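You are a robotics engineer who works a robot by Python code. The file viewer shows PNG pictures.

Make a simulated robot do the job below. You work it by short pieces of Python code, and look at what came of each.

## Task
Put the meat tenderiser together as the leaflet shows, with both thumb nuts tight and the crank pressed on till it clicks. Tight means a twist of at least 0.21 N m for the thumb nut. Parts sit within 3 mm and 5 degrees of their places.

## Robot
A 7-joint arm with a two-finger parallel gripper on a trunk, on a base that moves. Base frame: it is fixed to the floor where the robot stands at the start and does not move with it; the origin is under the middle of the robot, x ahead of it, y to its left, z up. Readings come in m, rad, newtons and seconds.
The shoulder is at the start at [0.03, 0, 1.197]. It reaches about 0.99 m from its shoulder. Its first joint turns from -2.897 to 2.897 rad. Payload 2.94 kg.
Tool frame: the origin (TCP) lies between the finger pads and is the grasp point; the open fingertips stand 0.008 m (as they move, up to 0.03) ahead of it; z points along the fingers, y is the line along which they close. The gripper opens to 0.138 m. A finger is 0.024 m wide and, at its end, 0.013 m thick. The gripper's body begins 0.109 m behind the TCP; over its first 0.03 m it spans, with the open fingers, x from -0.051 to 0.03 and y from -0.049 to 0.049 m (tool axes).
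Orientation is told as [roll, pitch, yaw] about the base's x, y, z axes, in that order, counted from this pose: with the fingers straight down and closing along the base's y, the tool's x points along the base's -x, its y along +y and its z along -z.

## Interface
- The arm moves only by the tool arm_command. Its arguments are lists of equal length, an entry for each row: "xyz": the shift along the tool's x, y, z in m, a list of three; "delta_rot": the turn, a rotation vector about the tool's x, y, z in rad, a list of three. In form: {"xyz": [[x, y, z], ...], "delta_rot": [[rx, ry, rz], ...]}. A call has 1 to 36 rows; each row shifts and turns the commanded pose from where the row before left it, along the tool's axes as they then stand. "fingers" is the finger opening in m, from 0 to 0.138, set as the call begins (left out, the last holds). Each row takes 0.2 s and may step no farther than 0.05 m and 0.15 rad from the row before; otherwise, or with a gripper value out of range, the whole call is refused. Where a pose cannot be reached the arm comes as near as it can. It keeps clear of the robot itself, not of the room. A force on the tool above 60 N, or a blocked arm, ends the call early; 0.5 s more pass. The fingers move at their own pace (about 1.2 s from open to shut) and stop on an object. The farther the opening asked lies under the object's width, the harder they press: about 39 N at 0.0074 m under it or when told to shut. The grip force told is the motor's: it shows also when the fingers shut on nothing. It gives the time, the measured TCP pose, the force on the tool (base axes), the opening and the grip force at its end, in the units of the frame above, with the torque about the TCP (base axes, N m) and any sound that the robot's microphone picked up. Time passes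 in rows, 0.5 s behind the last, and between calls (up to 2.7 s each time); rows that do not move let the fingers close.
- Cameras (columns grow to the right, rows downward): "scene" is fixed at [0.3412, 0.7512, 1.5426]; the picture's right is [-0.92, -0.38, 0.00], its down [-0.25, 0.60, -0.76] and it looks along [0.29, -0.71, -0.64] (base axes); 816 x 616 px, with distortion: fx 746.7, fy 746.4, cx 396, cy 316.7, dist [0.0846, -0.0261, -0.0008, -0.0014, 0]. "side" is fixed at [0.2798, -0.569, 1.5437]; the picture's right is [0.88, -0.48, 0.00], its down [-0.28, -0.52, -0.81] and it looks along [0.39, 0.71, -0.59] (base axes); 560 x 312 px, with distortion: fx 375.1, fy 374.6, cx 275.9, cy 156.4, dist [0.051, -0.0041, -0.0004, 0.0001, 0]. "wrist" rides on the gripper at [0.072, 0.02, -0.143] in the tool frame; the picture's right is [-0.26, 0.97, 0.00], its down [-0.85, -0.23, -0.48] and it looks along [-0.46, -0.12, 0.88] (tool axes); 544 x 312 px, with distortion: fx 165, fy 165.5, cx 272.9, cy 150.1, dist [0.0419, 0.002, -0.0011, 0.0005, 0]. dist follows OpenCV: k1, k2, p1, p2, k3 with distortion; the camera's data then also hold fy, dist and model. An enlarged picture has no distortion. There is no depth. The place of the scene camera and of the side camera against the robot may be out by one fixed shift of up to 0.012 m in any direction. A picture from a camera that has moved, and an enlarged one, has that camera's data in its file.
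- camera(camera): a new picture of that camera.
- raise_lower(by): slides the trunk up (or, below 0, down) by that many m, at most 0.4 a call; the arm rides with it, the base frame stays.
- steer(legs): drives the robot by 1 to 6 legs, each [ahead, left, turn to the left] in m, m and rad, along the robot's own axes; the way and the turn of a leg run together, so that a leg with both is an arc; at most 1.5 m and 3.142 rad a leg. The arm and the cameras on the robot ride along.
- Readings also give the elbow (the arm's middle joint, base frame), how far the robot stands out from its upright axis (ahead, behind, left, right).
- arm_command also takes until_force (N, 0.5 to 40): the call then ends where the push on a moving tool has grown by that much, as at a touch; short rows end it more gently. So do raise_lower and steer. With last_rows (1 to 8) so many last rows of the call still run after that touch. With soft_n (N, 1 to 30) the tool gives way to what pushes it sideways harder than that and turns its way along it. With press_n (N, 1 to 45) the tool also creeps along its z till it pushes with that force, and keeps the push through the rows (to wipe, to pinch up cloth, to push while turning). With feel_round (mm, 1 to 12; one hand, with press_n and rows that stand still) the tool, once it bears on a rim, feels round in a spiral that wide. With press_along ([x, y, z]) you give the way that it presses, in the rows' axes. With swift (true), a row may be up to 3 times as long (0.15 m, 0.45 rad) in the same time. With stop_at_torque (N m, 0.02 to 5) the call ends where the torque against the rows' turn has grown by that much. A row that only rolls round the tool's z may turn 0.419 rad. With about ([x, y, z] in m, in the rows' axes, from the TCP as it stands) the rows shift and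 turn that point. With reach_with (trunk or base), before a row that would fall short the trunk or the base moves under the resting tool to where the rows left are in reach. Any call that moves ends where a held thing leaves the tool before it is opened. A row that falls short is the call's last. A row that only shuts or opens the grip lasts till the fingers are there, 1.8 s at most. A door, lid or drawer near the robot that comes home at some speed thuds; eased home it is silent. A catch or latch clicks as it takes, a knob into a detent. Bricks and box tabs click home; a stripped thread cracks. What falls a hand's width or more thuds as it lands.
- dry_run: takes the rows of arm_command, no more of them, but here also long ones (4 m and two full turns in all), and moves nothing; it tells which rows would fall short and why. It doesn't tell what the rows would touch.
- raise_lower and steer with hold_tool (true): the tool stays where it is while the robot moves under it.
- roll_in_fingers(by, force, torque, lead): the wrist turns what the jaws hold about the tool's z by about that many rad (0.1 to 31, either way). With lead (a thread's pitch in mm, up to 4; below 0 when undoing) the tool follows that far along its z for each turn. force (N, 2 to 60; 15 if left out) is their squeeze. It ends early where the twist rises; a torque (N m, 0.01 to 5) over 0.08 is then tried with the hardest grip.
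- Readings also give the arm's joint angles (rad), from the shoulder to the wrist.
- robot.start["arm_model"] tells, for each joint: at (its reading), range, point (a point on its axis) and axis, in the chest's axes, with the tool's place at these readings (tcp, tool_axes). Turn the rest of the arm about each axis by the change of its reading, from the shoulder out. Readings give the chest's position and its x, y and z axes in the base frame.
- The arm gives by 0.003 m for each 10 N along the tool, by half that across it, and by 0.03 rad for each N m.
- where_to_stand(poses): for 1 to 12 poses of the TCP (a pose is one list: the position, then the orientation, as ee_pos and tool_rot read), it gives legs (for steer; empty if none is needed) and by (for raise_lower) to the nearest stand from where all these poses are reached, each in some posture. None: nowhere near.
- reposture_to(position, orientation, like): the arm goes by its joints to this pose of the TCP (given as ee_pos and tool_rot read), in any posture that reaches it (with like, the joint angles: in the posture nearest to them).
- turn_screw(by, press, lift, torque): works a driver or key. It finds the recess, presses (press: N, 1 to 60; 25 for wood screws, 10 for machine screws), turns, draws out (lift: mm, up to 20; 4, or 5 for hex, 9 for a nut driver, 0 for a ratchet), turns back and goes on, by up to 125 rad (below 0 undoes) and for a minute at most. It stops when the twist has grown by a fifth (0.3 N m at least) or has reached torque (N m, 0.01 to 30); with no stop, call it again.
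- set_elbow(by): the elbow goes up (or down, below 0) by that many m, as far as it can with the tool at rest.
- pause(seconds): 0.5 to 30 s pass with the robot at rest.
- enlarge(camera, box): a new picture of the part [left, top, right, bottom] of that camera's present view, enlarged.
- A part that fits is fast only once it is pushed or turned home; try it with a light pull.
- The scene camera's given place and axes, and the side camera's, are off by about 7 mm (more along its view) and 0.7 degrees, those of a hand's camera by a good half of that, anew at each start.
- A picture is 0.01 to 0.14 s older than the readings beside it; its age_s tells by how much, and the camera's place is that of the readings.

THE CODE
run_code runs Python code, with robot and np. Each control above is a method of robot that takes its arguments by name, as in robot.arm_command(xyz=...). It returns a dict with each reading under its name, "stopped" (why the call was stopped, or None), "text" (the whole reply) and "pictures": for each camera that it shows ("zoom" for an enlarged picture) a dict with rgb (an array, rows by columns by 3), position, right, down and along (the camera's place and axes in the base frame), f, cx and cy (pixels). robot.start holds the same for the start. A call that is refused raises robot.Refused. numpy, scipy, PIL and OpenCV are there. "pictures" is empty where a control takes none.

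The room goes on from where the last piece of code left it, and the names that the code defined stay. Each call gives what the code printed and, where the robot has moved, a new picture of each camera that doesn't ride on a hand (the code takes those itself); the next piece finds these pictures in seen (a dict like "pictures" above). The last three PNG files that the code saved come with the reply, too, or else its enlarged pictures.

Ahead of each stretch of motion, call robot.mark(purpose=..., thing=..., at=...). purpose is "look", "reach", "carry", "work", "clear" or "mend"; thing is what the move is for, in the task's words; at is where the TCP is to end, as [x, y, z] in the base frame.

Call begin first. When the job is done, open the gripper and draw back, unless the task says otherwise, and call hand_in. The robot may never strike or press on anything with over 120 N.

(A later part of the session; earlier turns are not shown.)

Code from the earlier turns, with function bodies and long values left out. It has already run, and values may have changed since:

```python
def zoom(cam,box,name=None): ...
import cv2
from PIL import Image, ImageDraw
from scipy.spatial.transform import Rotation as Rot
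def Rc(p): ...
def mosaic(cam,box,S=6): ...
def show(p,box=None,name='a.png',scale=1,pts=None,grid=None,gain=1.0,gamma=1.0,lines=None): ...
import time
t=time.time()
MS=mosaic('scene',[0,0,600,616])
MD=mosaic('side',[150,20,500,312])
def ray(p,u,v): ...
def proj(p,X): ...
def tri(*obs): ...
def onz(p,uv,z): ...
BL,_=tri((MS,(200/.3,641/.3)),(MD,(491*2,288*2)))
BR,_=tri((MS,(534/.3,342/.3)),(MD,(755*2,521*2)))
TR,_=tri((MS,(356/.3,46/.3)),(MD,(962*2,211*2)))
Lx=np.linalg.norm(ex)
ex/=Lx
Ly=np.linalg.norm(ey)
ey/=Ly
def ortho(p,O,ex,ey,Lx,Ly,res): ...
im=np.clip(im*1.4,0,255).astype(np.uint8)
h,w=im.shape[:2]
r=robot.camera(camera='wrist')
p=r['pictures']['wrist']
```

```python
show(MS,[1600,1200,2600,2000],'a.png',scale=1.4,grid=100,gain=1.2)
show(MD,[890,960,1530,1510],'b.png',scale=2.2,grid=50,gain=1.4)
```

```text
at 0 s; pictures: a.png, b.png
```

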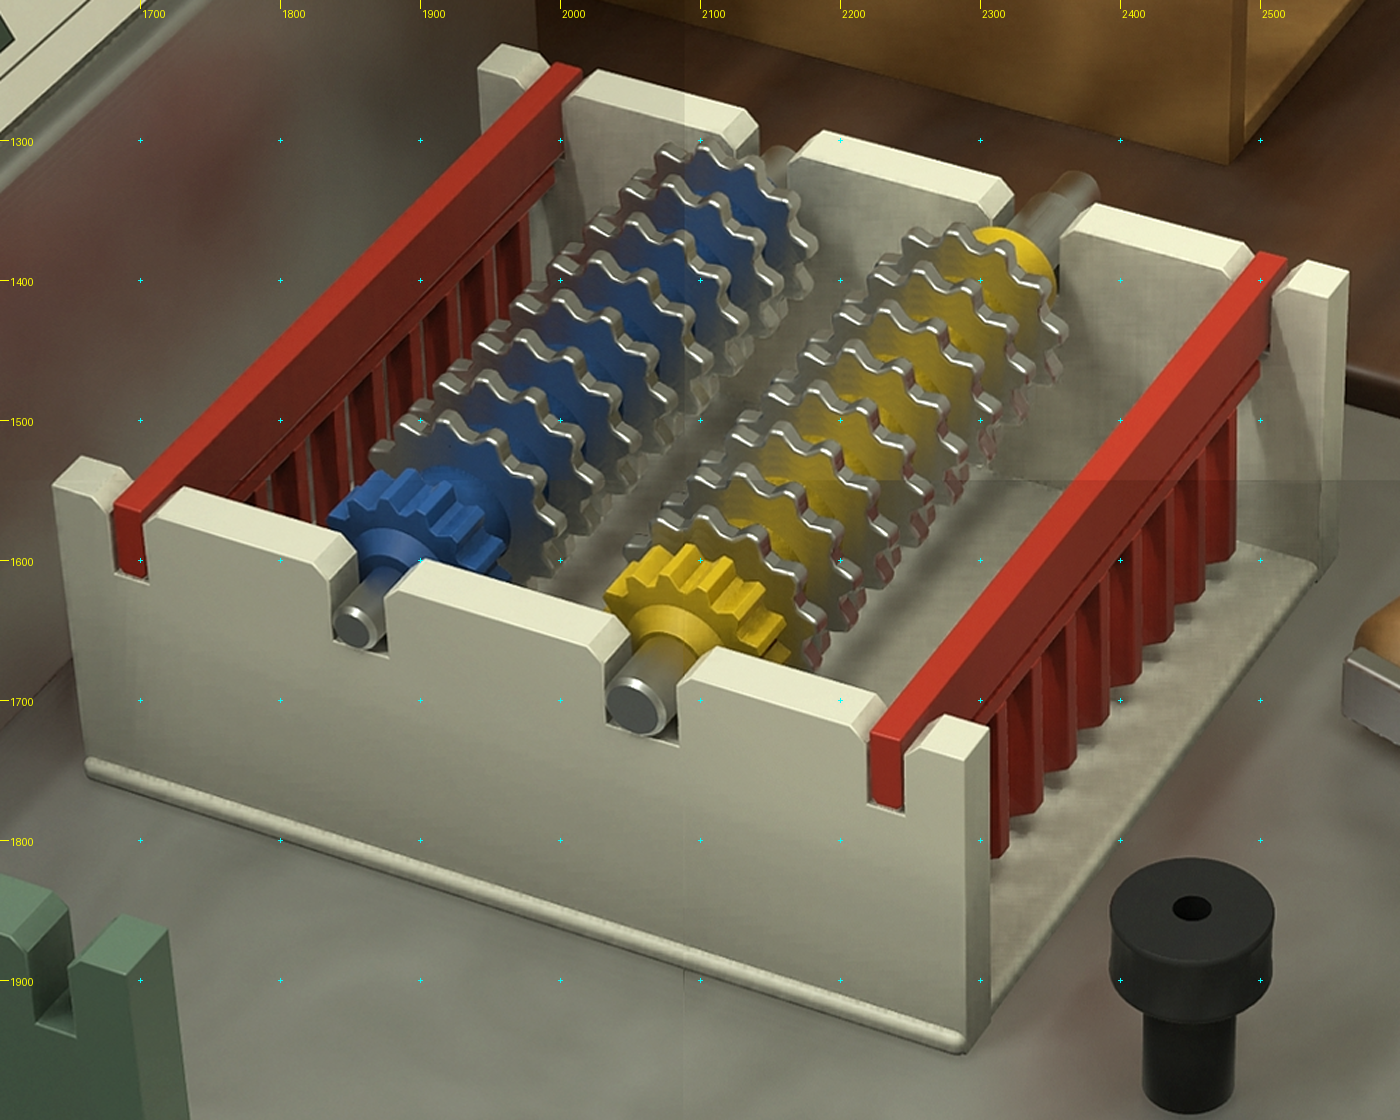

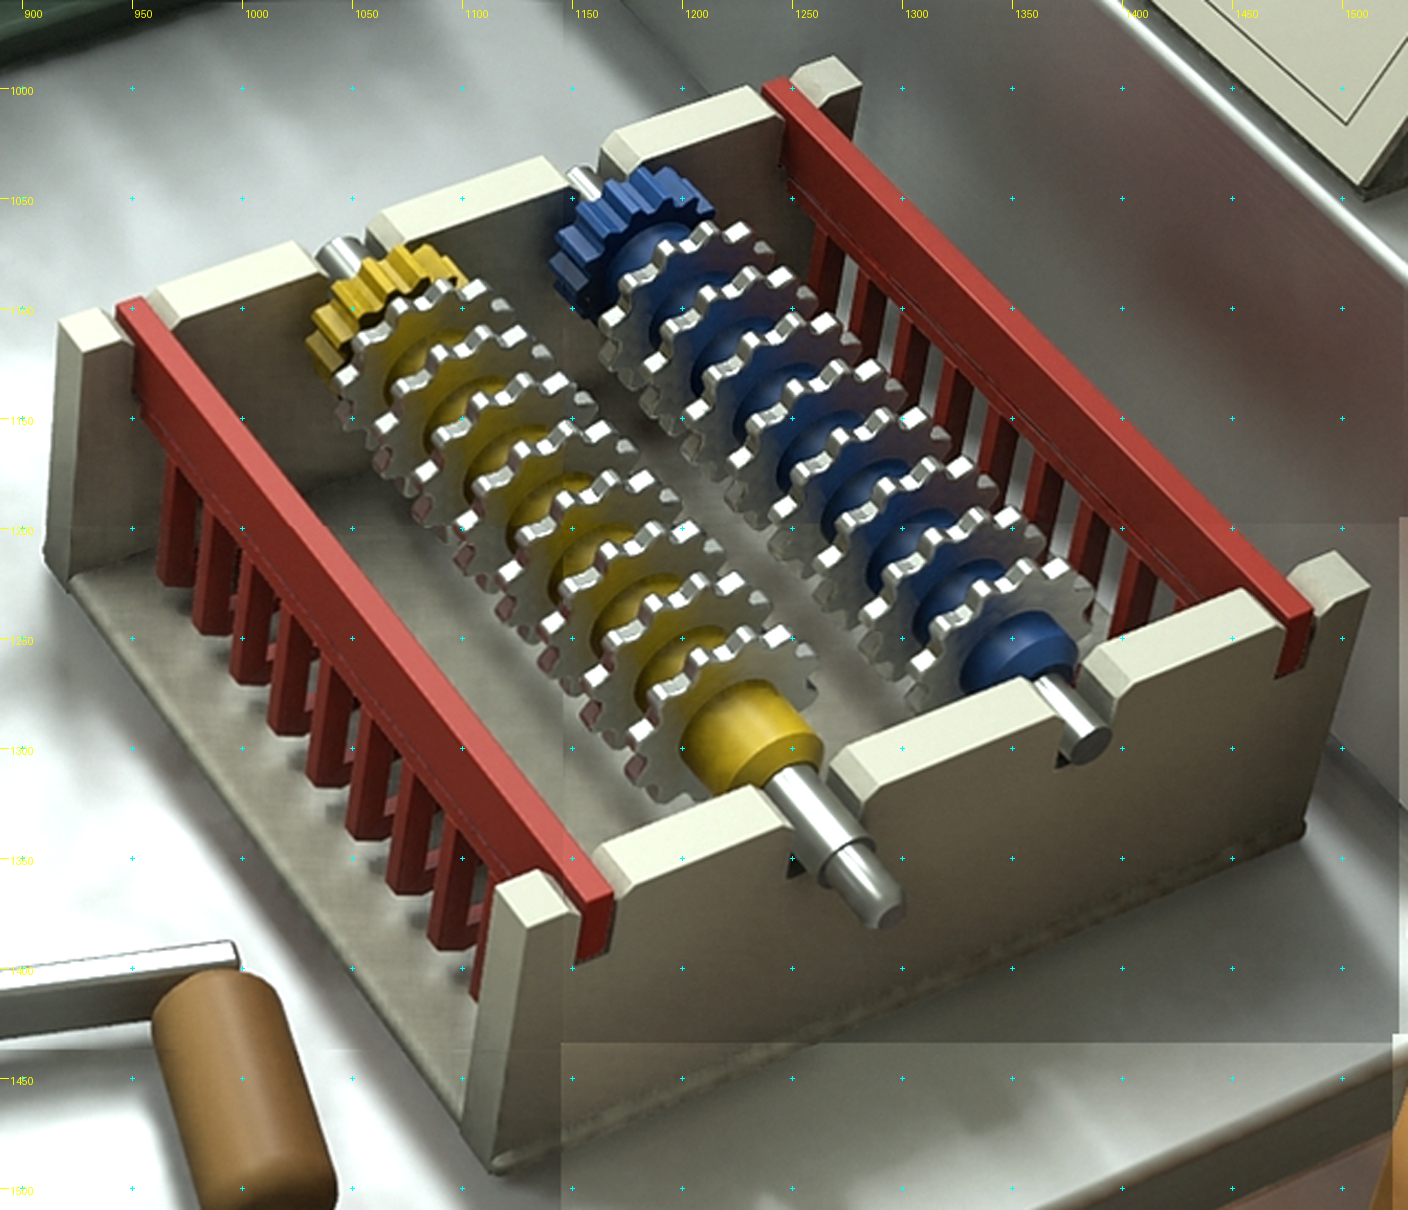

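```python
show(MS,[1300,2000,2700,3400],'a.png',scale=1,grid=100,gain=1.0)
show(MD,[400,700,900,1240],'b.png',scale=2.4,grid=50,gain=1.2)
```

```text
at 0 s; pictures: a.png, b.png
```

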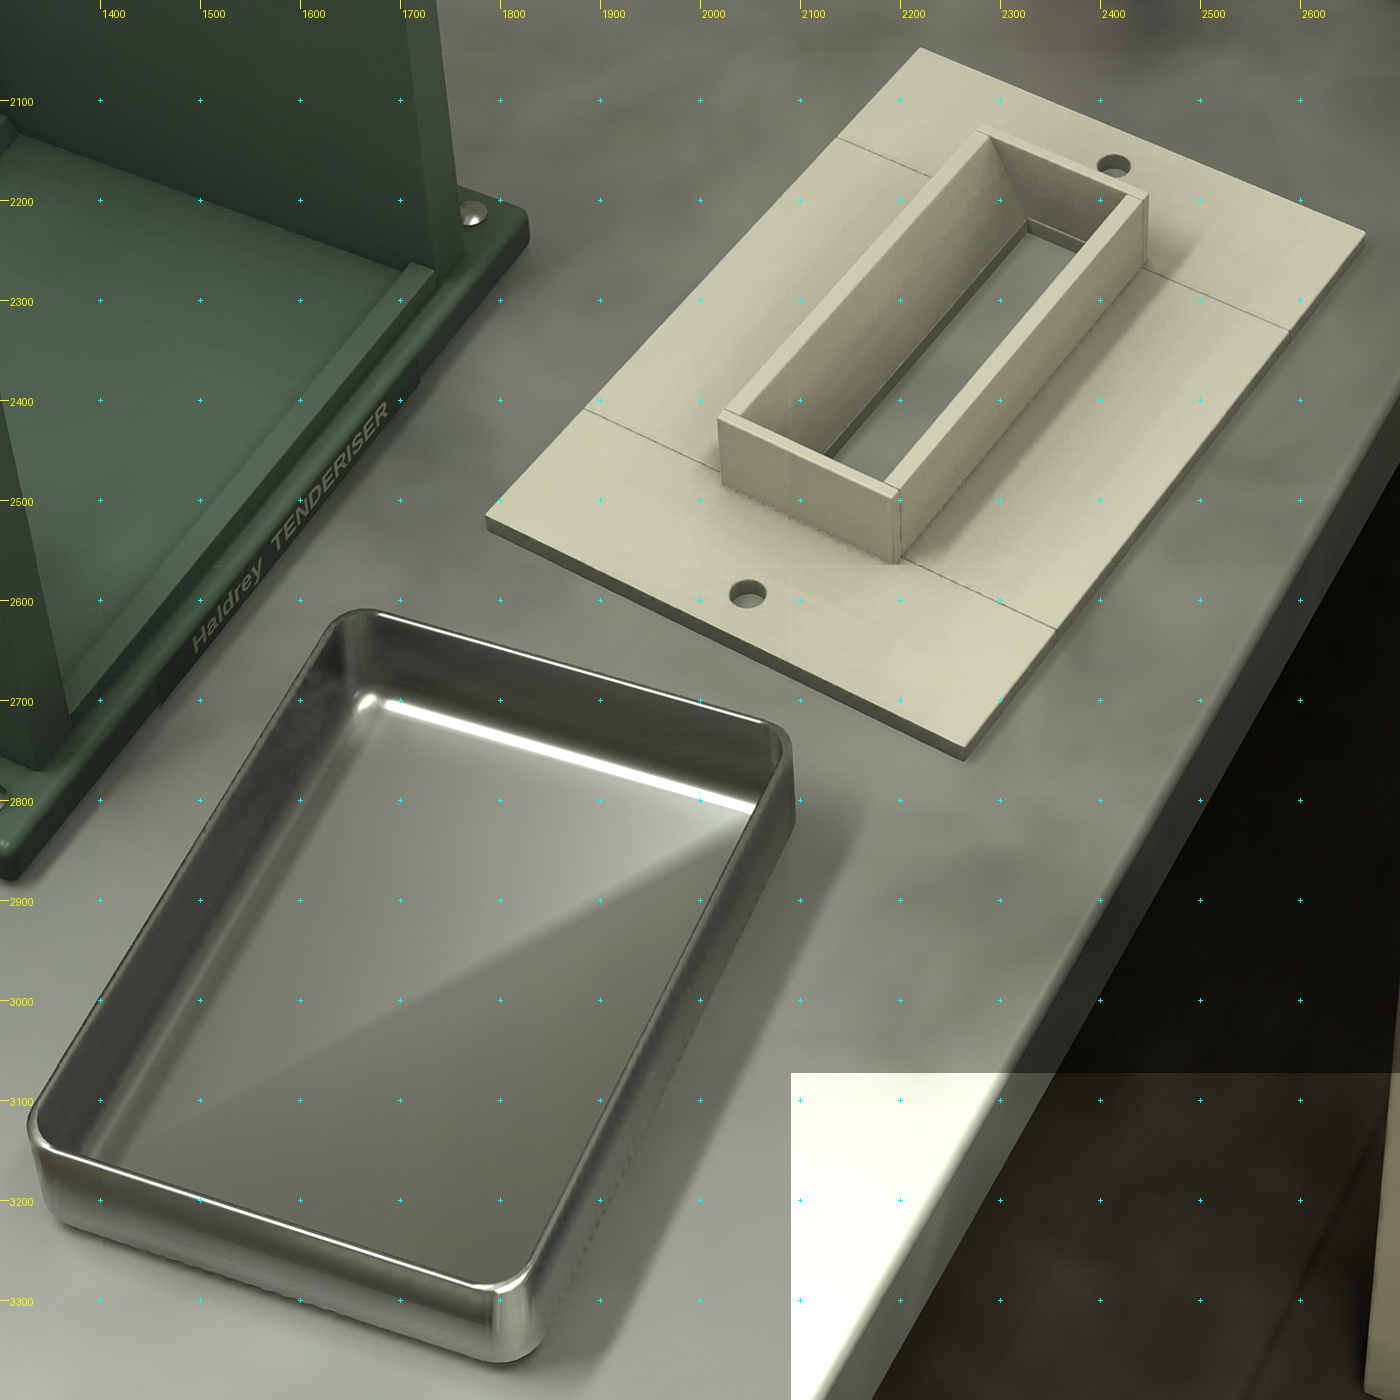

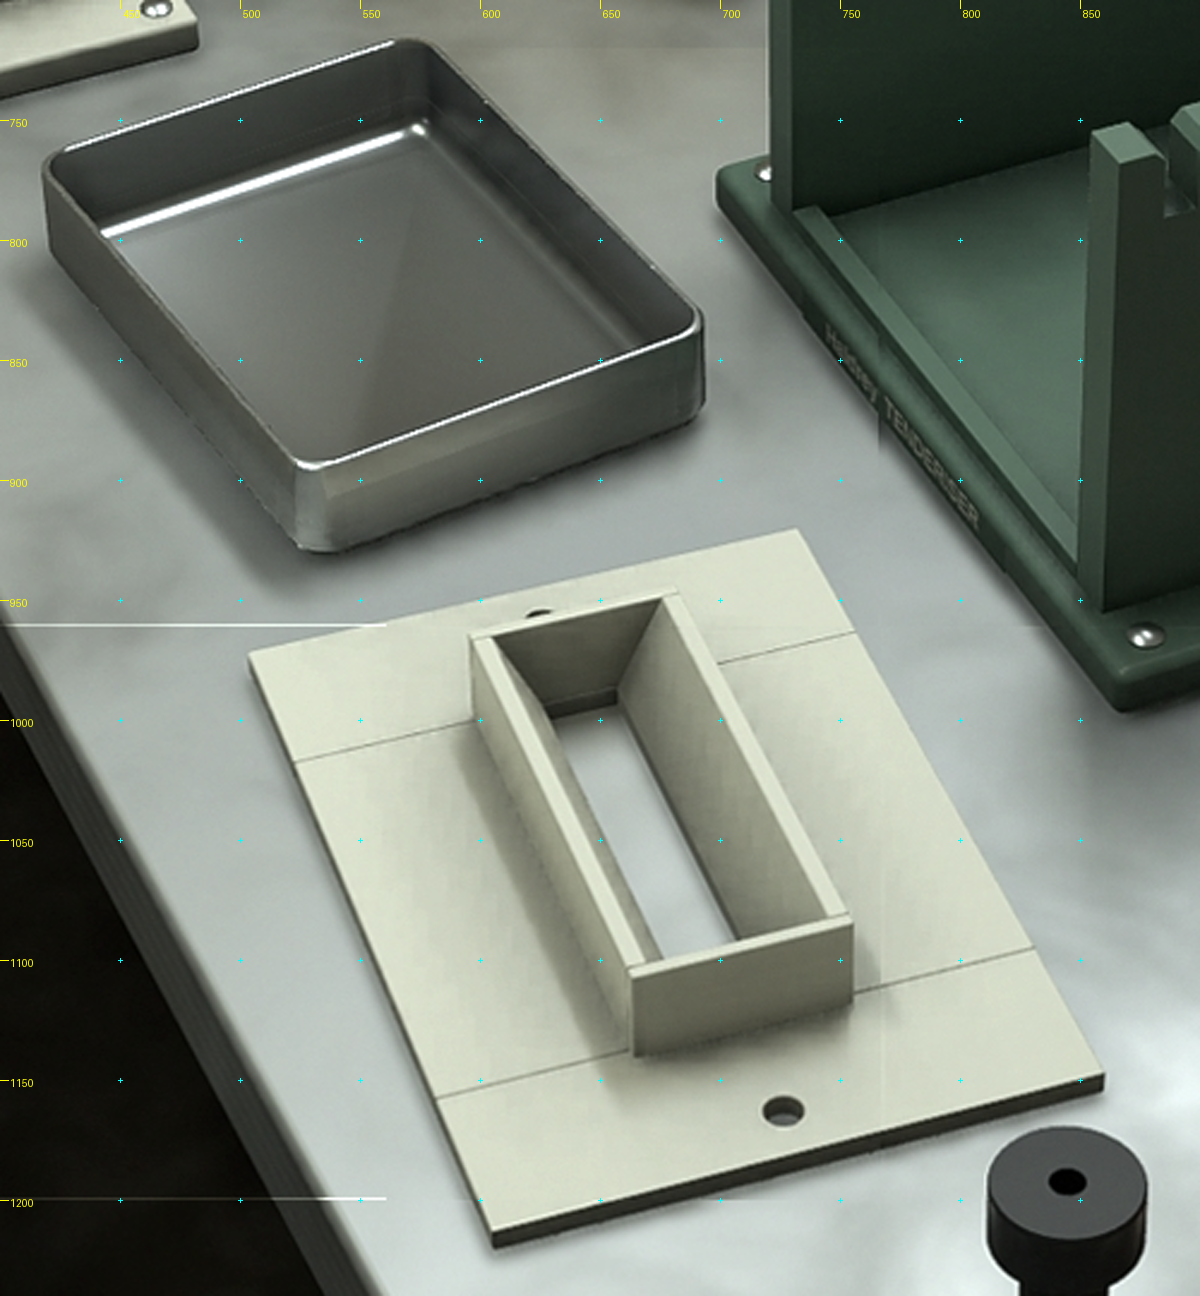

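```python
show(MS,[2370,1550,2870,2030],'a.png',scale=2.4,grid=50,gain=1.6)
show(MD,[680,1150,1080,1550],'b.png',scale=3,grid=50,gain=1.3)
```

```text
at 0 s; pictures: a.png, b.png
```

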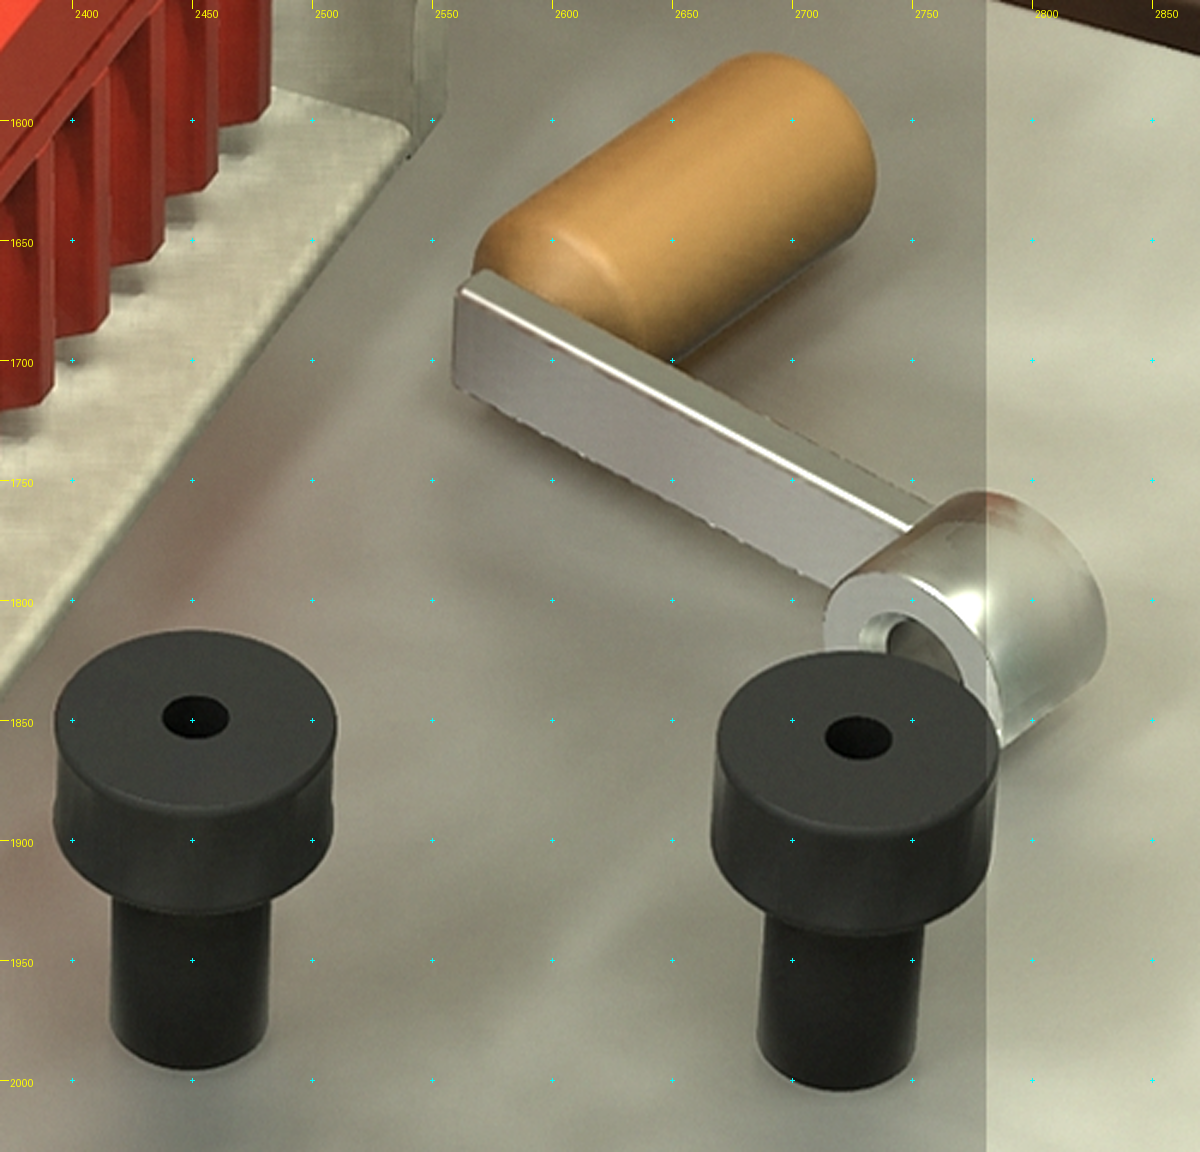

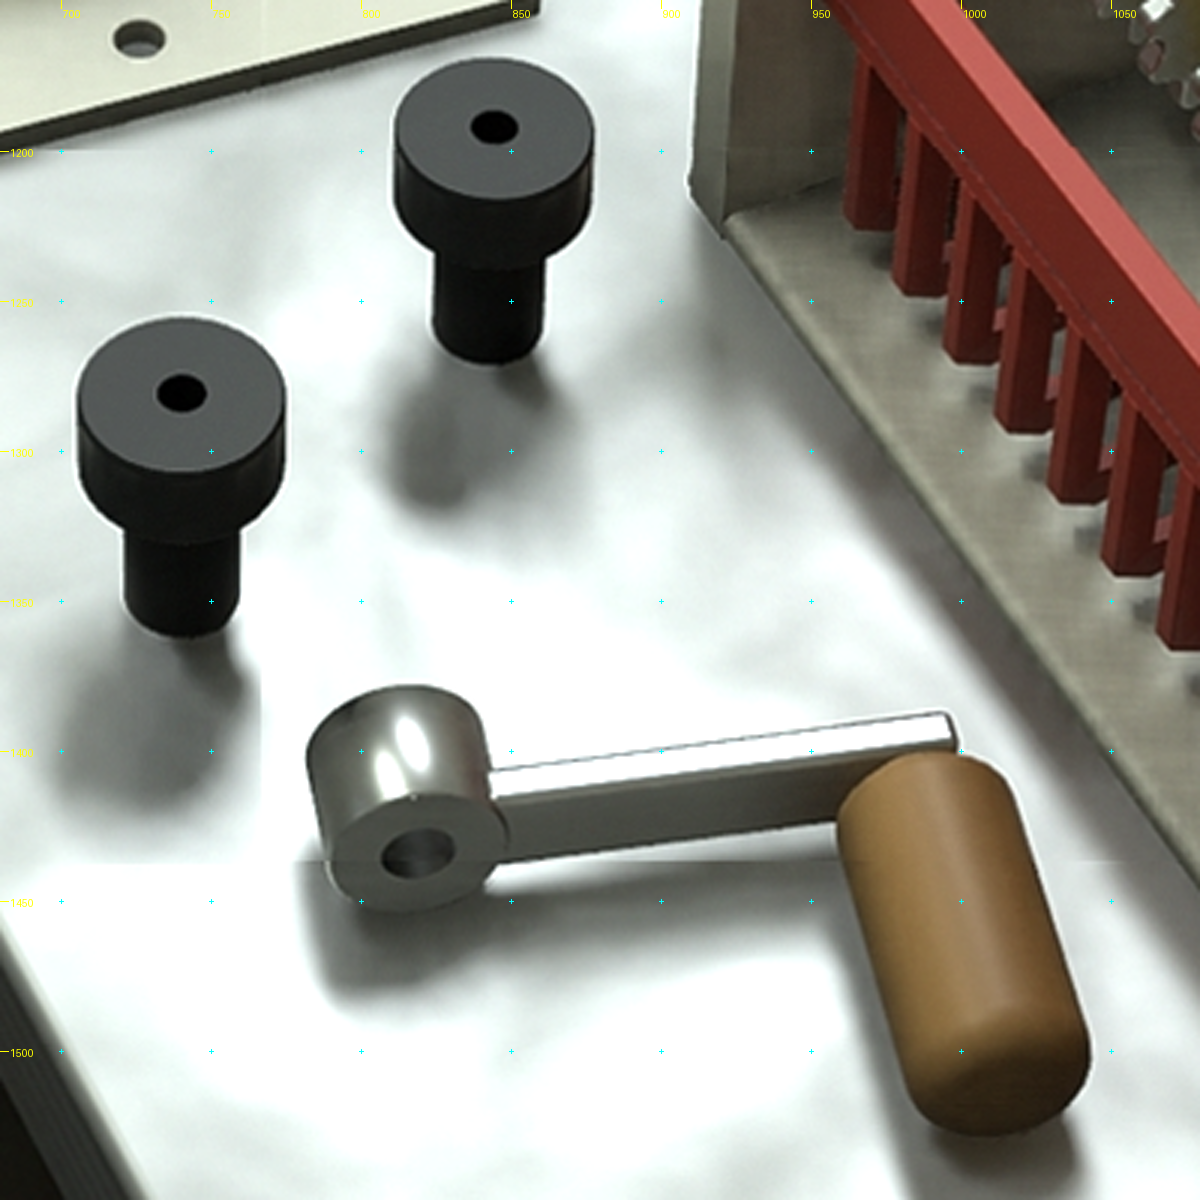

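```python
from scipy.optimize import least_squares
PAR=dict(zt=0.85,
 Hx=0.78,Hy=0.15,Ht=0.0,a=0.055,yi=0.065,yo=0.078,h=0.11,hb=0.01,xc=0.044,wc=0.003,zc=0.095,xr=0.017,wb=0.005,wy=0.006,zb=0.085,zy=0.085,zs=0.13,ys=0.072,sx=0.05,sy=0.085,sz=0.012,
 Rx=0.72,Ry=-0.12,Rt=0.0,ra=0.08,ryi=0.065,ryo=0.075,rh=0.06,
 Lx=0.6,Ly=0.1,Lt=0.0,la=0.057,lb=0.082,lt=0.003,ca=0.02,cb=0.05,ch=0.025,
 CBx=0.79,CBy=-0.12,CBt=0.,CFx=0.65,CFy=-0.12,CFt=0.,cw=0.003,cl=0.078,ctop=0.06,cbot=0.045,
 N1x=.6,N1y=-.05,N2x=.55,N2y=-.08,nh=0.04)
for c in ['scene','side','wrist']:
    for k in ['px','py','pz','rx','ry','rz']: PAR[c+k]=0.
for k in 'xyz': PAR['sh'+k]=0.
def fr(P,n,x,y,z):
    t=P[n+'t'];c,s=np.cos(t),np.sin(t)
    return np.array([P[n+'x']+c*x-s*y,P[n+'y']+s*x+c*y,P['zt']+z])
OBS=[]
def add(cam,pic,org,sc,lst,sig=1.0):
    for e,(u,v) in lst:
        OBS.append((cam,{k:pic[k] for k in pic if k!='rgb'},compile(e,'e','eval'),np.array([org[0]+(u+.5)/sc-.5,org[1]+(v+.5)/sc-.5]),sig,e))
def slots(Y,l):
    n=['xc+wc,%s,zc','xc-wc,%s,zc','xr+wb,%s,zb','xr-wb,%s,zb','-xr+wy,%s,zy','-xr-wy,%s,zy','-xc+wc,%s,zc','-xc-wc,%s,zc']
    return [('H('+a%Y+')',b) for a,b in zip(n,l) if b is not None]
add('scene',MS,(700,1650),1,[('H(a,yo,h)',(33,529)),('H(-a,yo,h)',(551,729)),('H(-a,yi,h)',(587,685)),('H(a,yi,h)',(73,491)),('H(-a,yo,hb)',(638,1120)),('H(a,yo,hb)',(159,921)),
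 ('H(a,-yi,h)',(511,88)),('H(a,-yo,h)',(544,58)),('H(-a,-yi,h)',(991,246)),('H(-a,-yo,h)',(1020,214)),('H(0,ys,zs)',(284,529)),('H(0,-ys,zs)',(750,75)),
 ('H(sx,sy,sz)',(144,962)),('H(-sx,sy,sz)',(587,1148)),('H(-sx,-sy,sz)',(1071,562))]
 +slots('yo',[(93,605),(122,617),(222,699),(264,716),(361,757),(416,781),(486,758),(517,771)])
 +slots('-yi',[(562,159),(588,168),(677,242),(715,256),(805,290),(856,309),(926,280),(954,290)]))
add('side',MD,(660,520),2.4,[('H(-a,yi,h)',(166,230)),('H(-a,yo,h)',(144,205)),('H(a,yi,h)',(658,108)),('H(a,yo,h)',(632,85)),('H(-a,-yo,h)',(495,597)),('H(-a,-yi,h)',(467,564)),('H(a,-yo,h)',(1023,449)),('H(a,-yi,h)',(993,420)),('H(-a,-yo,hb)',(479,1043)),('H(a,-yo,hb)',(977,890)),
 ('H(0,ys,zs)',(406,74)),('H(0,-ys,zs)',(757,419)),('H(-sx,-sy,sz)',(521,1067)),('H(sx,-sy,sz)',(983,923))]
 +slots('yi',[(211,283),(240,277),(318,315),(371,301),(463,272),(503,262),(587,188),(614,181)][::-1])
 +slots('-yo',[(540,650),(571,641),(653,679),(711,661),(809,628),(852,615),(944,535),(973,526)][::-1]),0.7)
add('scene',MS,(1600,1200),1.4,[('R(ra,ryo,rh)',(52,485)),('R(ra,ryi,rh)',(82,456)),('R(-ra,ryo,rh)',(964,761)),('R(-ra,ryi,rh)',(990,728)),('R(-ra,ryo,0)',(966,1054)),('R(ra,-ryi,rh)',(477,67)),('R(ra,-ryo,rh)',(503,44)),('R(-ra,-ryi,rh)',(1329,297)),('R(-ra,-ryo,rh)',(1349,271)),
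 ('CB(cw,cl,ctop)',(113,505)),('CB(-cw,cl,ctop)',(141,513)),('CB(cw,-cl,ctop)',(558,62)),('CB(-cw,-cl,ctop)',(583,68)),('CB(cw,cl,cbot)',(121,571)),('CB(-cw,cl,cbot)',(146,578)),
 ('CF(cw,cl,ctop)',(870,733)),('CF(-cw,cl,ctop)',(900,741)),('CF(cw,-cl,ctop)',(1259,252)),('CF(-cw,-cl,ctop)',(1287,259)),('CF(cw,cl,cbot)',(874,803)),('CF(-cw,cl,cbot)',(902,810))])
add('side',MD,(890,960),2.2,[('R(-ra,ryo,rh)',(58,320)),('R(-ra,ryi,rh)',(83,353)),('R(ra,ryo,rh)',(834,56)),('R(ra,ryi,rh)',(862,84)),('R(-ra,-ryi,rh)',(495,883)),('R(-ra,-ryo,rh)',(532,928)),('R(ra,-ryi,rh)',(1335,550)),('R(ra,-ryo,rh)',(1370,588)),('R(-ra,-ryo,0)',(494,1174)),
 ('CF(-cw,cl,ctop)',(116,304)),('CF(cw,cl,ctop)',(141,296)),('CF(-cw,-cl,ctop)',(583,904)),('CF(cw,-cl,ctop)',(613,893)),('CF(-cw,-cl,cbot)',(577,961)),('CF(cw,-cl,cbot)',(604,951)),
 ('CB(-cw,cl,ctop)',(762,84)),('CB(cw,cl,ctop)',(785,76)),('CB(-cw,-cl,ctop)',(1287,618)),('CB(cw,-cl,ctop)',(1313,609)),('CB(-cw,-cl,cbot)',(1276,675)),('CB(cw,-cl,cbot)',(1300,667))],0.7)
add('scene',MS,(1300,2000),1,[('L(la,lb,lt)',(486,514)),('L(-la,lb,lt)',(964,747)),('L(-la,-lb,lt)',(1365,232)),('L(la,-lb,lt)',(920,47)),('L(-la,lb,0)',(964,761)),('L(la,lb,0)',(487,528)),('L(0,ys,lt)',(748,593)),('L(0,-ys,lt)',(1114,165)),
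 ('L(ca,cb,ch)',(717,414)),('L(-ca,cb,ch)',(897,496)),('L(-ca,-cb,ch)',(1148,194)),('L(ca,-cb,ch)',(982,125))])
add('side',MD,(400,700),2.4,[('L(-la,lb,lt)',(248,654)),('L(la,lb,lt)',(797,528)),('L(la,-lb,lt)',(1105,1073)),('L(-la,-lb,lt)',(492,1233)),('L(-la,-lb,0)',(493,1249)),('L(la,-lb,0)',(1104,1090)),('L(0,-ys,lt)',(783,1110)),
 ('L(-ca,cb,ch)',(469,635)),('L(ca,cb,ch)',(677,589)),('L(ca,-cb,ch)',(853,921)),('L(-ca,-cb,ch)',(631,976))],0.7)
add('scene',MS,(2370,1550),2.4,[('V(N1x,N1y,zt+nh)',(195,717)),('V(N2x,N2y,zt+nh)',(859,737))])
add('side',MD,(680,1150),3,[('V(N1x,N1y,zt+nh)',(494,127)),('V(N2x,N2y,zt+nh)',(182,393))],0.7)
def orth(M):
    U,_,Vt=np.linalg.svd(M);return U@Vt
def cor(cam,pic,P=None):
    P=P or PAR
    q=dict(pic);R0=orth(Rc(pic))
    R=Rot.from_rotvec([P[cam+'rx'],P[cam+'ry'],P[cam+'rz']]).as_matrix()@R0
    pos=np.array(pic['position'])+R0.T@np.array([P[cam+'px'],P[cam+'py'],P[cam+'pz']])
    if cam!='wrist': pos=pos+np.array([P['shx'],P['shy'],P['shz']])
    if 'id' in pic and pic['id']+'px' in P:
        i=pic['id']
        R=Rot.from_rotvec([P[i+'rx'],P[i+'ry'],P[i+'rz']]).as_matrix()@R
        pos=pos+np.array([P[i+'px'],P[i+'py'],P[i+'pz']])
    q.update(position=pos,right=R[0],down=R[1],along=R[2]);return q
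FR=['H','R','L','CB','CF'];EXTRA={}
def env(P):
    E=dict(P);E.update(EXTRA)
    for n in FR: E[n]=(lambda x,y,z,n=n:fr(P,n,x,y,z))
    E['V']=lambda x,y,z:np.array([x,y,z]);E['np']=np;E['P']=P
    return E
PRIOR={}
for c,s in [('scene',1),('side',1),('wrist',.55)]:
    for k,v in dict(px=.004,py=.004,pz=.006,rx=.007,ry=.007,rz=.007).items(): PRIOR[c+k]=(0,v*s)
for k in 'xyz': PRIOR['sh'+k]=(0,.005)
def resid(P):
    E=env(P);out=[];cache={}
    for cam,pic,e,uv,sig,_ in OBS:
        key=(cam,pic['f'],pic['cx'],pic['cy'],tuple(pic['position']))
        if key not in cache:
            q=cor(cam,pic,P);cache[key]=(q['position'],Rc(q))
        o,R=cache[key];c=R@(eval(e,E)-o)
        out+=[(pic['cx']+pic['f']*c[0]/c[2]-uv[0])/sig,(pic['cy']+pic['f']*c[1]/c[2]-uv[1])/sig]
    for k,(m,s) in PRIOR.items(): out.append((P[k]-m)/s)
    return np.array(out)
SD={}
def fit(free=None,thr=3):
    ks=free or list(PAR)
    def f(x):
        P=dict(PAR);P.update(zip(ks,x));return resid(P)
    s=least_squares(f,[PAR[k] for k in ks],x_scale=0.001,loss='soft_l1',f_scale=2,max_nfev=40)
    PAR.update(zip(ks,s.x))
    C=np.linalg.pinv(s.jac.T@s.jac);SD.update(zip(ks,np.sqrt(np.diag(C))))
    r=s.fun[:2*len(OBS)].reshape(-1,2);print('rms',np.sqrt((r**2).mean()))
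    for o,x in zip(OBS,r):
        if np.abs(x).max()>thr: print(o[0],o[1].get('id',''),o[5],x)
def pp(ks=None):
    print('; '.join('%s=%.1f±%.1f'%(k,PAR[k]*1000,SD.get(k,0)*1000) for k in (ks or PAR)))
fit();pp()
```

```text
rms 0.7332702448165976
zt=830.4±6.8; Hx=778.5±8.9; Hy=202.2±20.3; Ht=-46.7±4.1; a=59.2±0.4; yi=68.4±0.4; yo=80.0±0.5; h=123.0±0.8; hb=11.9±0.3; xc=45.5±0.3; wc=3.4±0.1; zc=107.3±0.7; xr=16.8±0.1; wb=4.9±0.1; wy=6.4±0.1; zb=94.0±0.6; zy=92.6±0.6; zs=142.9±0.9; ys=74.2±0.5; sx=54.4±0.4; sy=90.1±0.6; sz=12.1±0.3; Rx=739.3±8.6; Ry=-108.1±20.3; Rt=-45.5±4.2; ra=88.8±0.5; ryi=70.4±0.4; ryo=80.2±0.5; rh=64.6±0.4; Lx=607.3±8.5; Ly=110.6±20.2; Lt=-143.8±4.2; la=59.1±0.4; lb=85.0±0.5; lt=4.4±0.2; ca=21.7±0.2; cb=51.5±0.3; ch=25.0±0.3; CBx=813.1±8.7; CBy=-111.5±20.3; CBt=-48.0±4.3; CFx=665.2±8.5; CFy=-104.7±20.2; CFt=-46.7±4.2; cw=2.7±0.1; cl=79.6±0.5; ctop=64.0±0.4; cbot=49.4±0.4; N1x=616.0±8.4; N1y=-31.8±20.2; N2x=555.3±8.3; N2y=-54.4±20.2; nh=39.2±0.4; scenepx=9.8±6.0; scenepy=-2.1±3.7; scenepz=1.9±5.0; scenerx=6.5±0.6; scenery=-1.6±3.2; scenerz=7.7±2.7; sidepx=0.5±3.8; sidepy=0.9±3.5; sidepz=-0.9±5.2; siderx=7.1±0.9; sidery=1.8±3.4; siderz=3.3±2.5; wristpx=-0.0±2.2; wristpy=-0.0±2.2; wristpz=0.0±3.3; wristrx=-0.0±3.9; wristry=-0.0±3.8; wristrz=0.0±3.9; shx=-7.9±7.2; shy=-23.0±19.9; shz=0.9±5.0
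at 0 s; pictures: none, as the robot has not moved
```

```python
def fit(free=None,thr=3,it=6):
    ks=free or list(PAR)
    def f(x):
        P=dict(PAR);P.update(zip(ks,x));return resid(P)
    x=np.array([PAR[k] for k in ks]);n=2*len(OBS)
    for i in range(it):
        r=f(x);w=np.ones(len(r))
        if i>1: w[:n]=1/np.sqrt(np.maximum(1,np.abs(r[:n])/2))
        J=np.stack([(f(x+1e-6*e)-r)/1e-6 for e in np.eye(len(x))],1)*w[:,None]
        A=J.T@J+np.eye(len(x))*1.0
        dx=-np.linalg.solve(A,J.T@(r*w));x=x+dx
        if np.abs(dx).max()<2e-5 and i>1: break
    PAR.update(zip(ks,x));SD.update(zip(ks,np.sqrt(np.diag(np.linalg.inv(A)))))
    r=f(x)[:n].reshape(-1,2);print('rms',np.sqrt((r**2).mean()))
    for o,y in zip(OBS,r):
        if np.abs(y).max()>thr: print(o[0],o[1].get('id',''),o[5],y)
fit();pp()
W0=mosaic('wrist',[150,100,420,250])
show(W0,name='a.png',scale=0.9,grid=100,gain=1.3)
G0s=mosaic('scene',[680,0,816,130]);G0d=mosaic('side',[90,190,183,312])
show(G0s,name='b.png',scale=1.2,grid=100,gain=1.3)
show(G0d,name='c.png',scale=1.4,grid=100,gain=1.3)
```

```text
rms 0.6261733955613498
zt=826.5±6.6; Hx=793.2±6.2; Hy=227.6±6.4; Ht=-51.4±3.4; a=59.4±0.3; yi=68.7±0.4; yo=80.3±0.4; h=123.6±0.7; hb=12.0±0.3; xc=45.7±0.3; wc=3.4±0.1; zc=107.8±0.6; xr=16.9±0.1; wb=5.0±0.1; wy=6.5±0.1; zb=94.4±0.6; zy=93.0±0.6; zs=143.6±0.8; ys=74.5±0.4; sx=54.7±0.3; sy=90.5±0.5; sz=12.2±0.3; Rx=752.3±6.2; Ry=-83.8±6.4; Rt=-50.1±3.4; ra=89.2±0.5; ryi=70.7±0.4; ryo=80.6±0.5; rh=64.9±0.4; Lx=620.8±5.9; Ly=136.4±6.2; Lt=-148.6±3.4; la=59.4±0.3; lb=85.4±0.5; lt=4.4±0.2; ca=21.9±0.2; cb=51.7±0.3; ch=25.1±0.3; CBx=826.5±6.3; CBy=-87.6±6.5; CBt=-52.9±3.6; CFx=678.0±6.0; CFy=-80.0±6.3; CFt=-51.5±3.5; cw=2.7±0.1; cl=79.9±0.4; ctop=64.3±0.4; cbot=49.6±0.4; N1x=628.9±6.0; N1y=-6.5±6.2; N2x=567.8±5.9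; N2y=-29.0±6.2; nh=39.4±0.3; scenepx=0.5±3.7; scenepy=0.1±3.5; scenepz=-0.6±4.9; scenerx=6.6±0.6; scenery=-5.0±2.6; scenerz=4.6±2.2; sidepx=0.5±3.7; sidepy=-0.0±3.5; sidepz=0.6±5.1; siderx=7.1±0.9; sidery=-2.1±2.8; siderz=0.6±2.1; wristpx=-0.0±2.2; wristpy=-0.0±2.2; wristpz=0.0±3.3; wristrx=-0.0±3.8; wristry=-0.0±3.8; wristrz=0.0±3.8; shx=-0.0±5.0; shy=-0.0±5.0; shz=0.0±5.0
at 0 s; pictures: a.png, b.png, c.png
```

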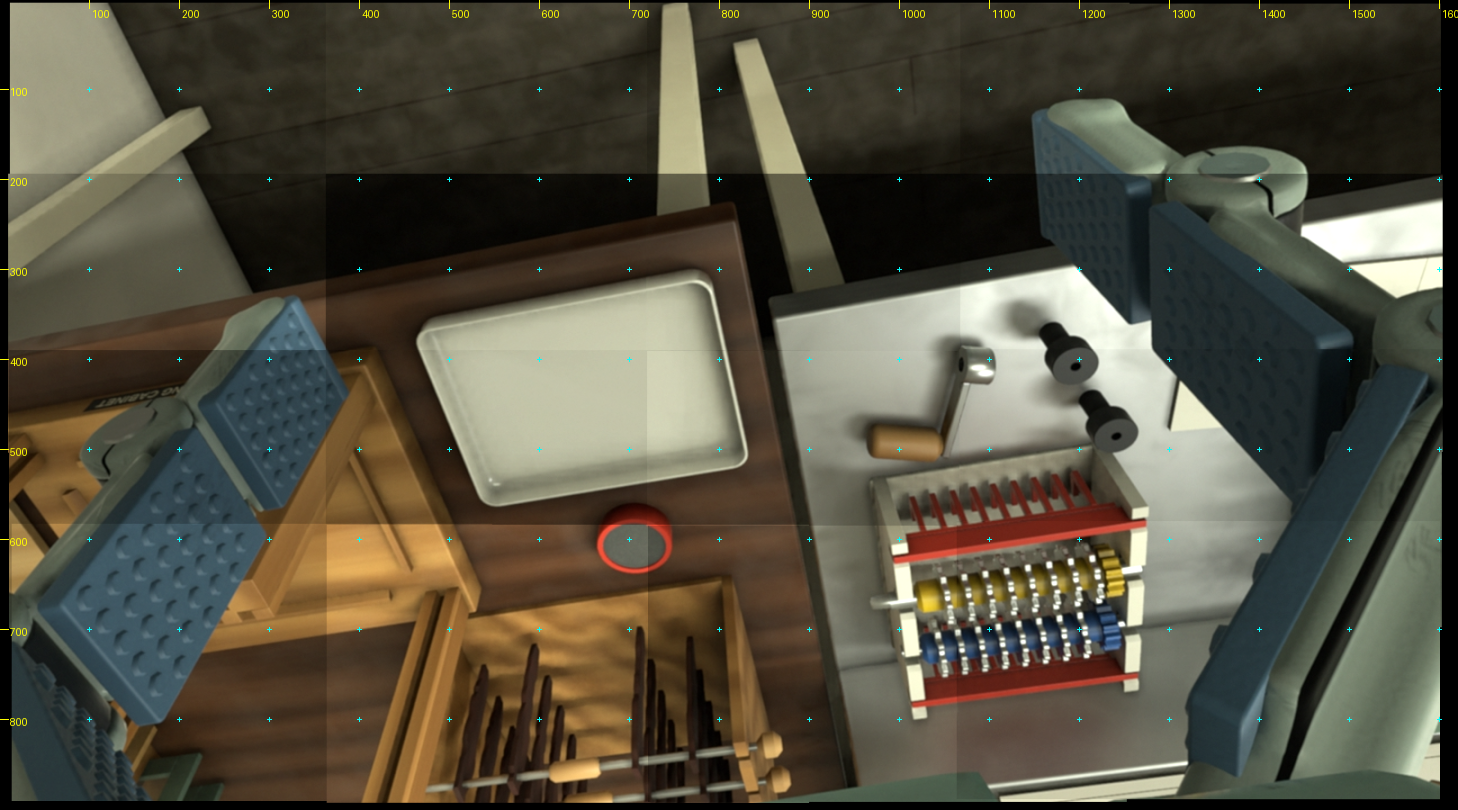

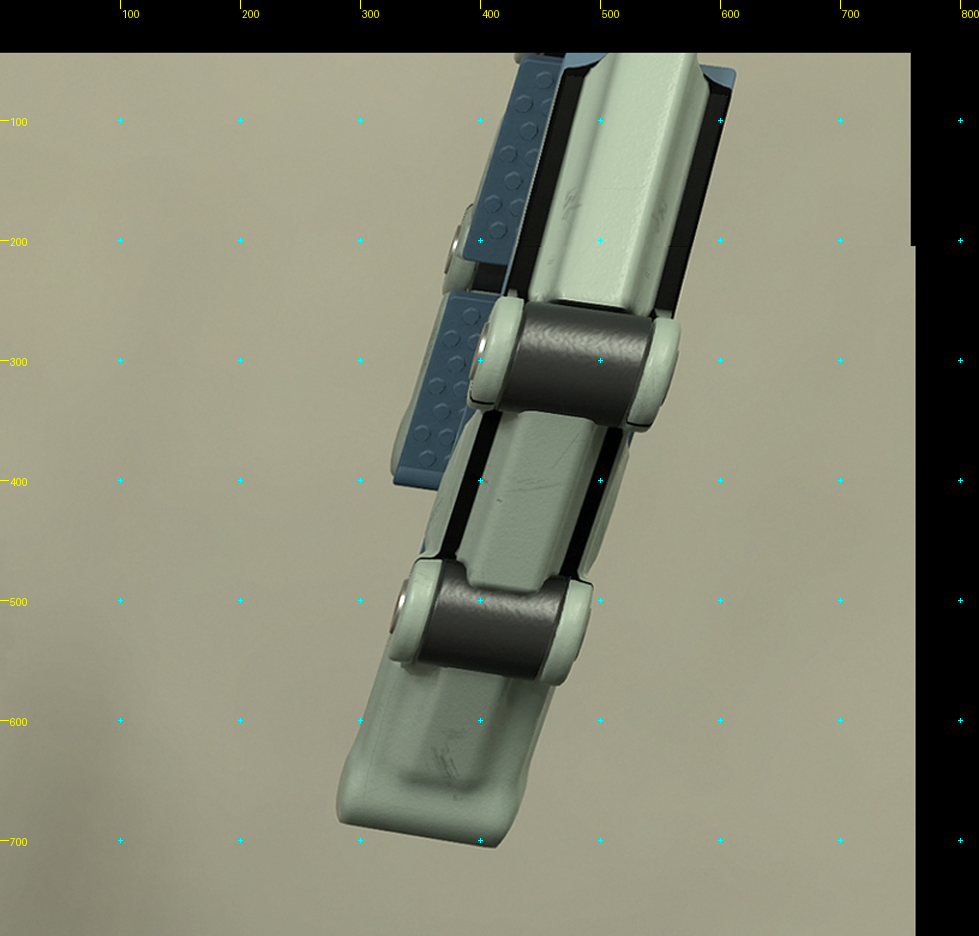

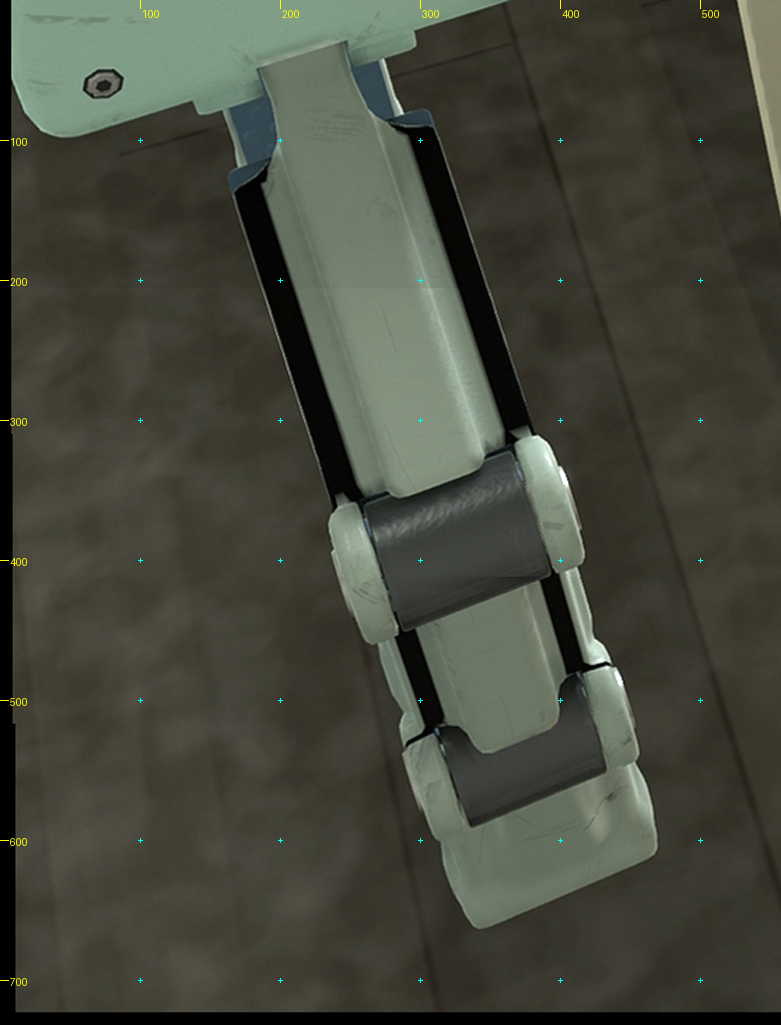

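```python
def px(org,sc,u,v): return (org[0]+(u+.5)/sc-.5,org[1]+(v+.5)/sc-.5)
def loc(n,X):
    t=PAR[n+'t'];c,s=np.cos(t),np.sin(t);d=np.array(X)-[PAR[n+'x'],PAR[n+'y'],PAR['zt']]
    return np.array([c*d[0]+s*d[1],-s*d[0]+c*d[1],d[2]])
def onplane(p,uv,n,ax,val):
    o,d=ray(p,*uv);a=loc(n,o);b=loc(n,o+d)-a
    return a+b*(val-a[ax])/b[ax]
cS=cor('scene',MS);cD=cor('side',MD)
for nm,uv in [('bc',(116,573)),('bc',(149,584)),('b',(334,640)),('b',(388,657)),('y',(607,722)),('y',(678,745)),('fc',(868,803)),('fc',(904,815)),('bshaft',(354,632)),('yshaft',(635,713))]:
    print(nm,onplane(cS,px((1600,1200),1.4,*uv),'R',1,PAR['ryo'])*1000)
print('rails')
for uv in [(588,457),(607,465),(619,483),(1001,623),(1013,613),(1034,622),(1036,636)]:
    print(onplane(cS,px((700,1650),1,*uv),'H',1,-PAR['yi'])*1000)
print('upstand foot',[loc('H',onz(cS,px((700,1650),1,*uv),PAR['zt'])) for uv in [(0,990),(575,405)]])
print('table corner',onz(cS,(935/.3,492/.3),PAR['zt']),onz(cD,(414*2,871*2),PAR['zt']),onz(cD,(67*2,233*2),PAR['zt']))
show(W0,[930,330,1330,830],'a.png',scale=2.6,grid=50,gain=1.1)
p=zoom('side',[0,70,200,312]);show(p,name='b.png',scale=2,gain=1.6)
print({a:b for a,b in p.items() if a!='rgb'})
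GB=p
```

```text
bc [77.7649 80.591  49.4469]
bc [70.9745 80.591  49.2393]
b [33.2602 80.591  49.3691]
b [22.4188 80.591  49.2594]
y [-20.9094  80.591   49.6971]
y [-34.6987  80.591   49.4106]
fc [-71.0857  80.591   49.4316]
fc [-77.888   80.591   49.2149]
bshaft [28.9804 80.591  52.5437]
yshaft [-26.542   80.591   53.5786]
rails
[ 59.1666 -68.6639  16.4712]
[ 54.0081 -68.6639  16.0848]
[ 51.5306 -68.6639  11.4747]
[-50.1199 -68.6639  10.8969]
[-53.6997 -68.6639  15.5777]
[-59.0298 -68.6639  15.1156]
[-59.1068 -68.6639  10.7894]
upstand foot [array([0.0854, 0.1021, 0.    ]), array([ 0.0852, -0.0955,  0.    ])]
table corner [ 0.5153 -0.199   0.8265] [ 0.512  -0.1971  0.8265] [0.567  0.8464 0.8265]
{'position': array([ 0.2798, -0.569 ,  1.5437]), 'right': array([ 0.8796, -0.4758,  0.    ]), 'down': array([-0.2791, -0.5159, -0.8099]), 'along': array([ 0.3853,  0.7124, -0.5866]), 'f': 486.7, 'cx': 363.8, 'cy': 111.6, 'age_s': 0.107}
at 0 s; pictures: a.png, b.png
```

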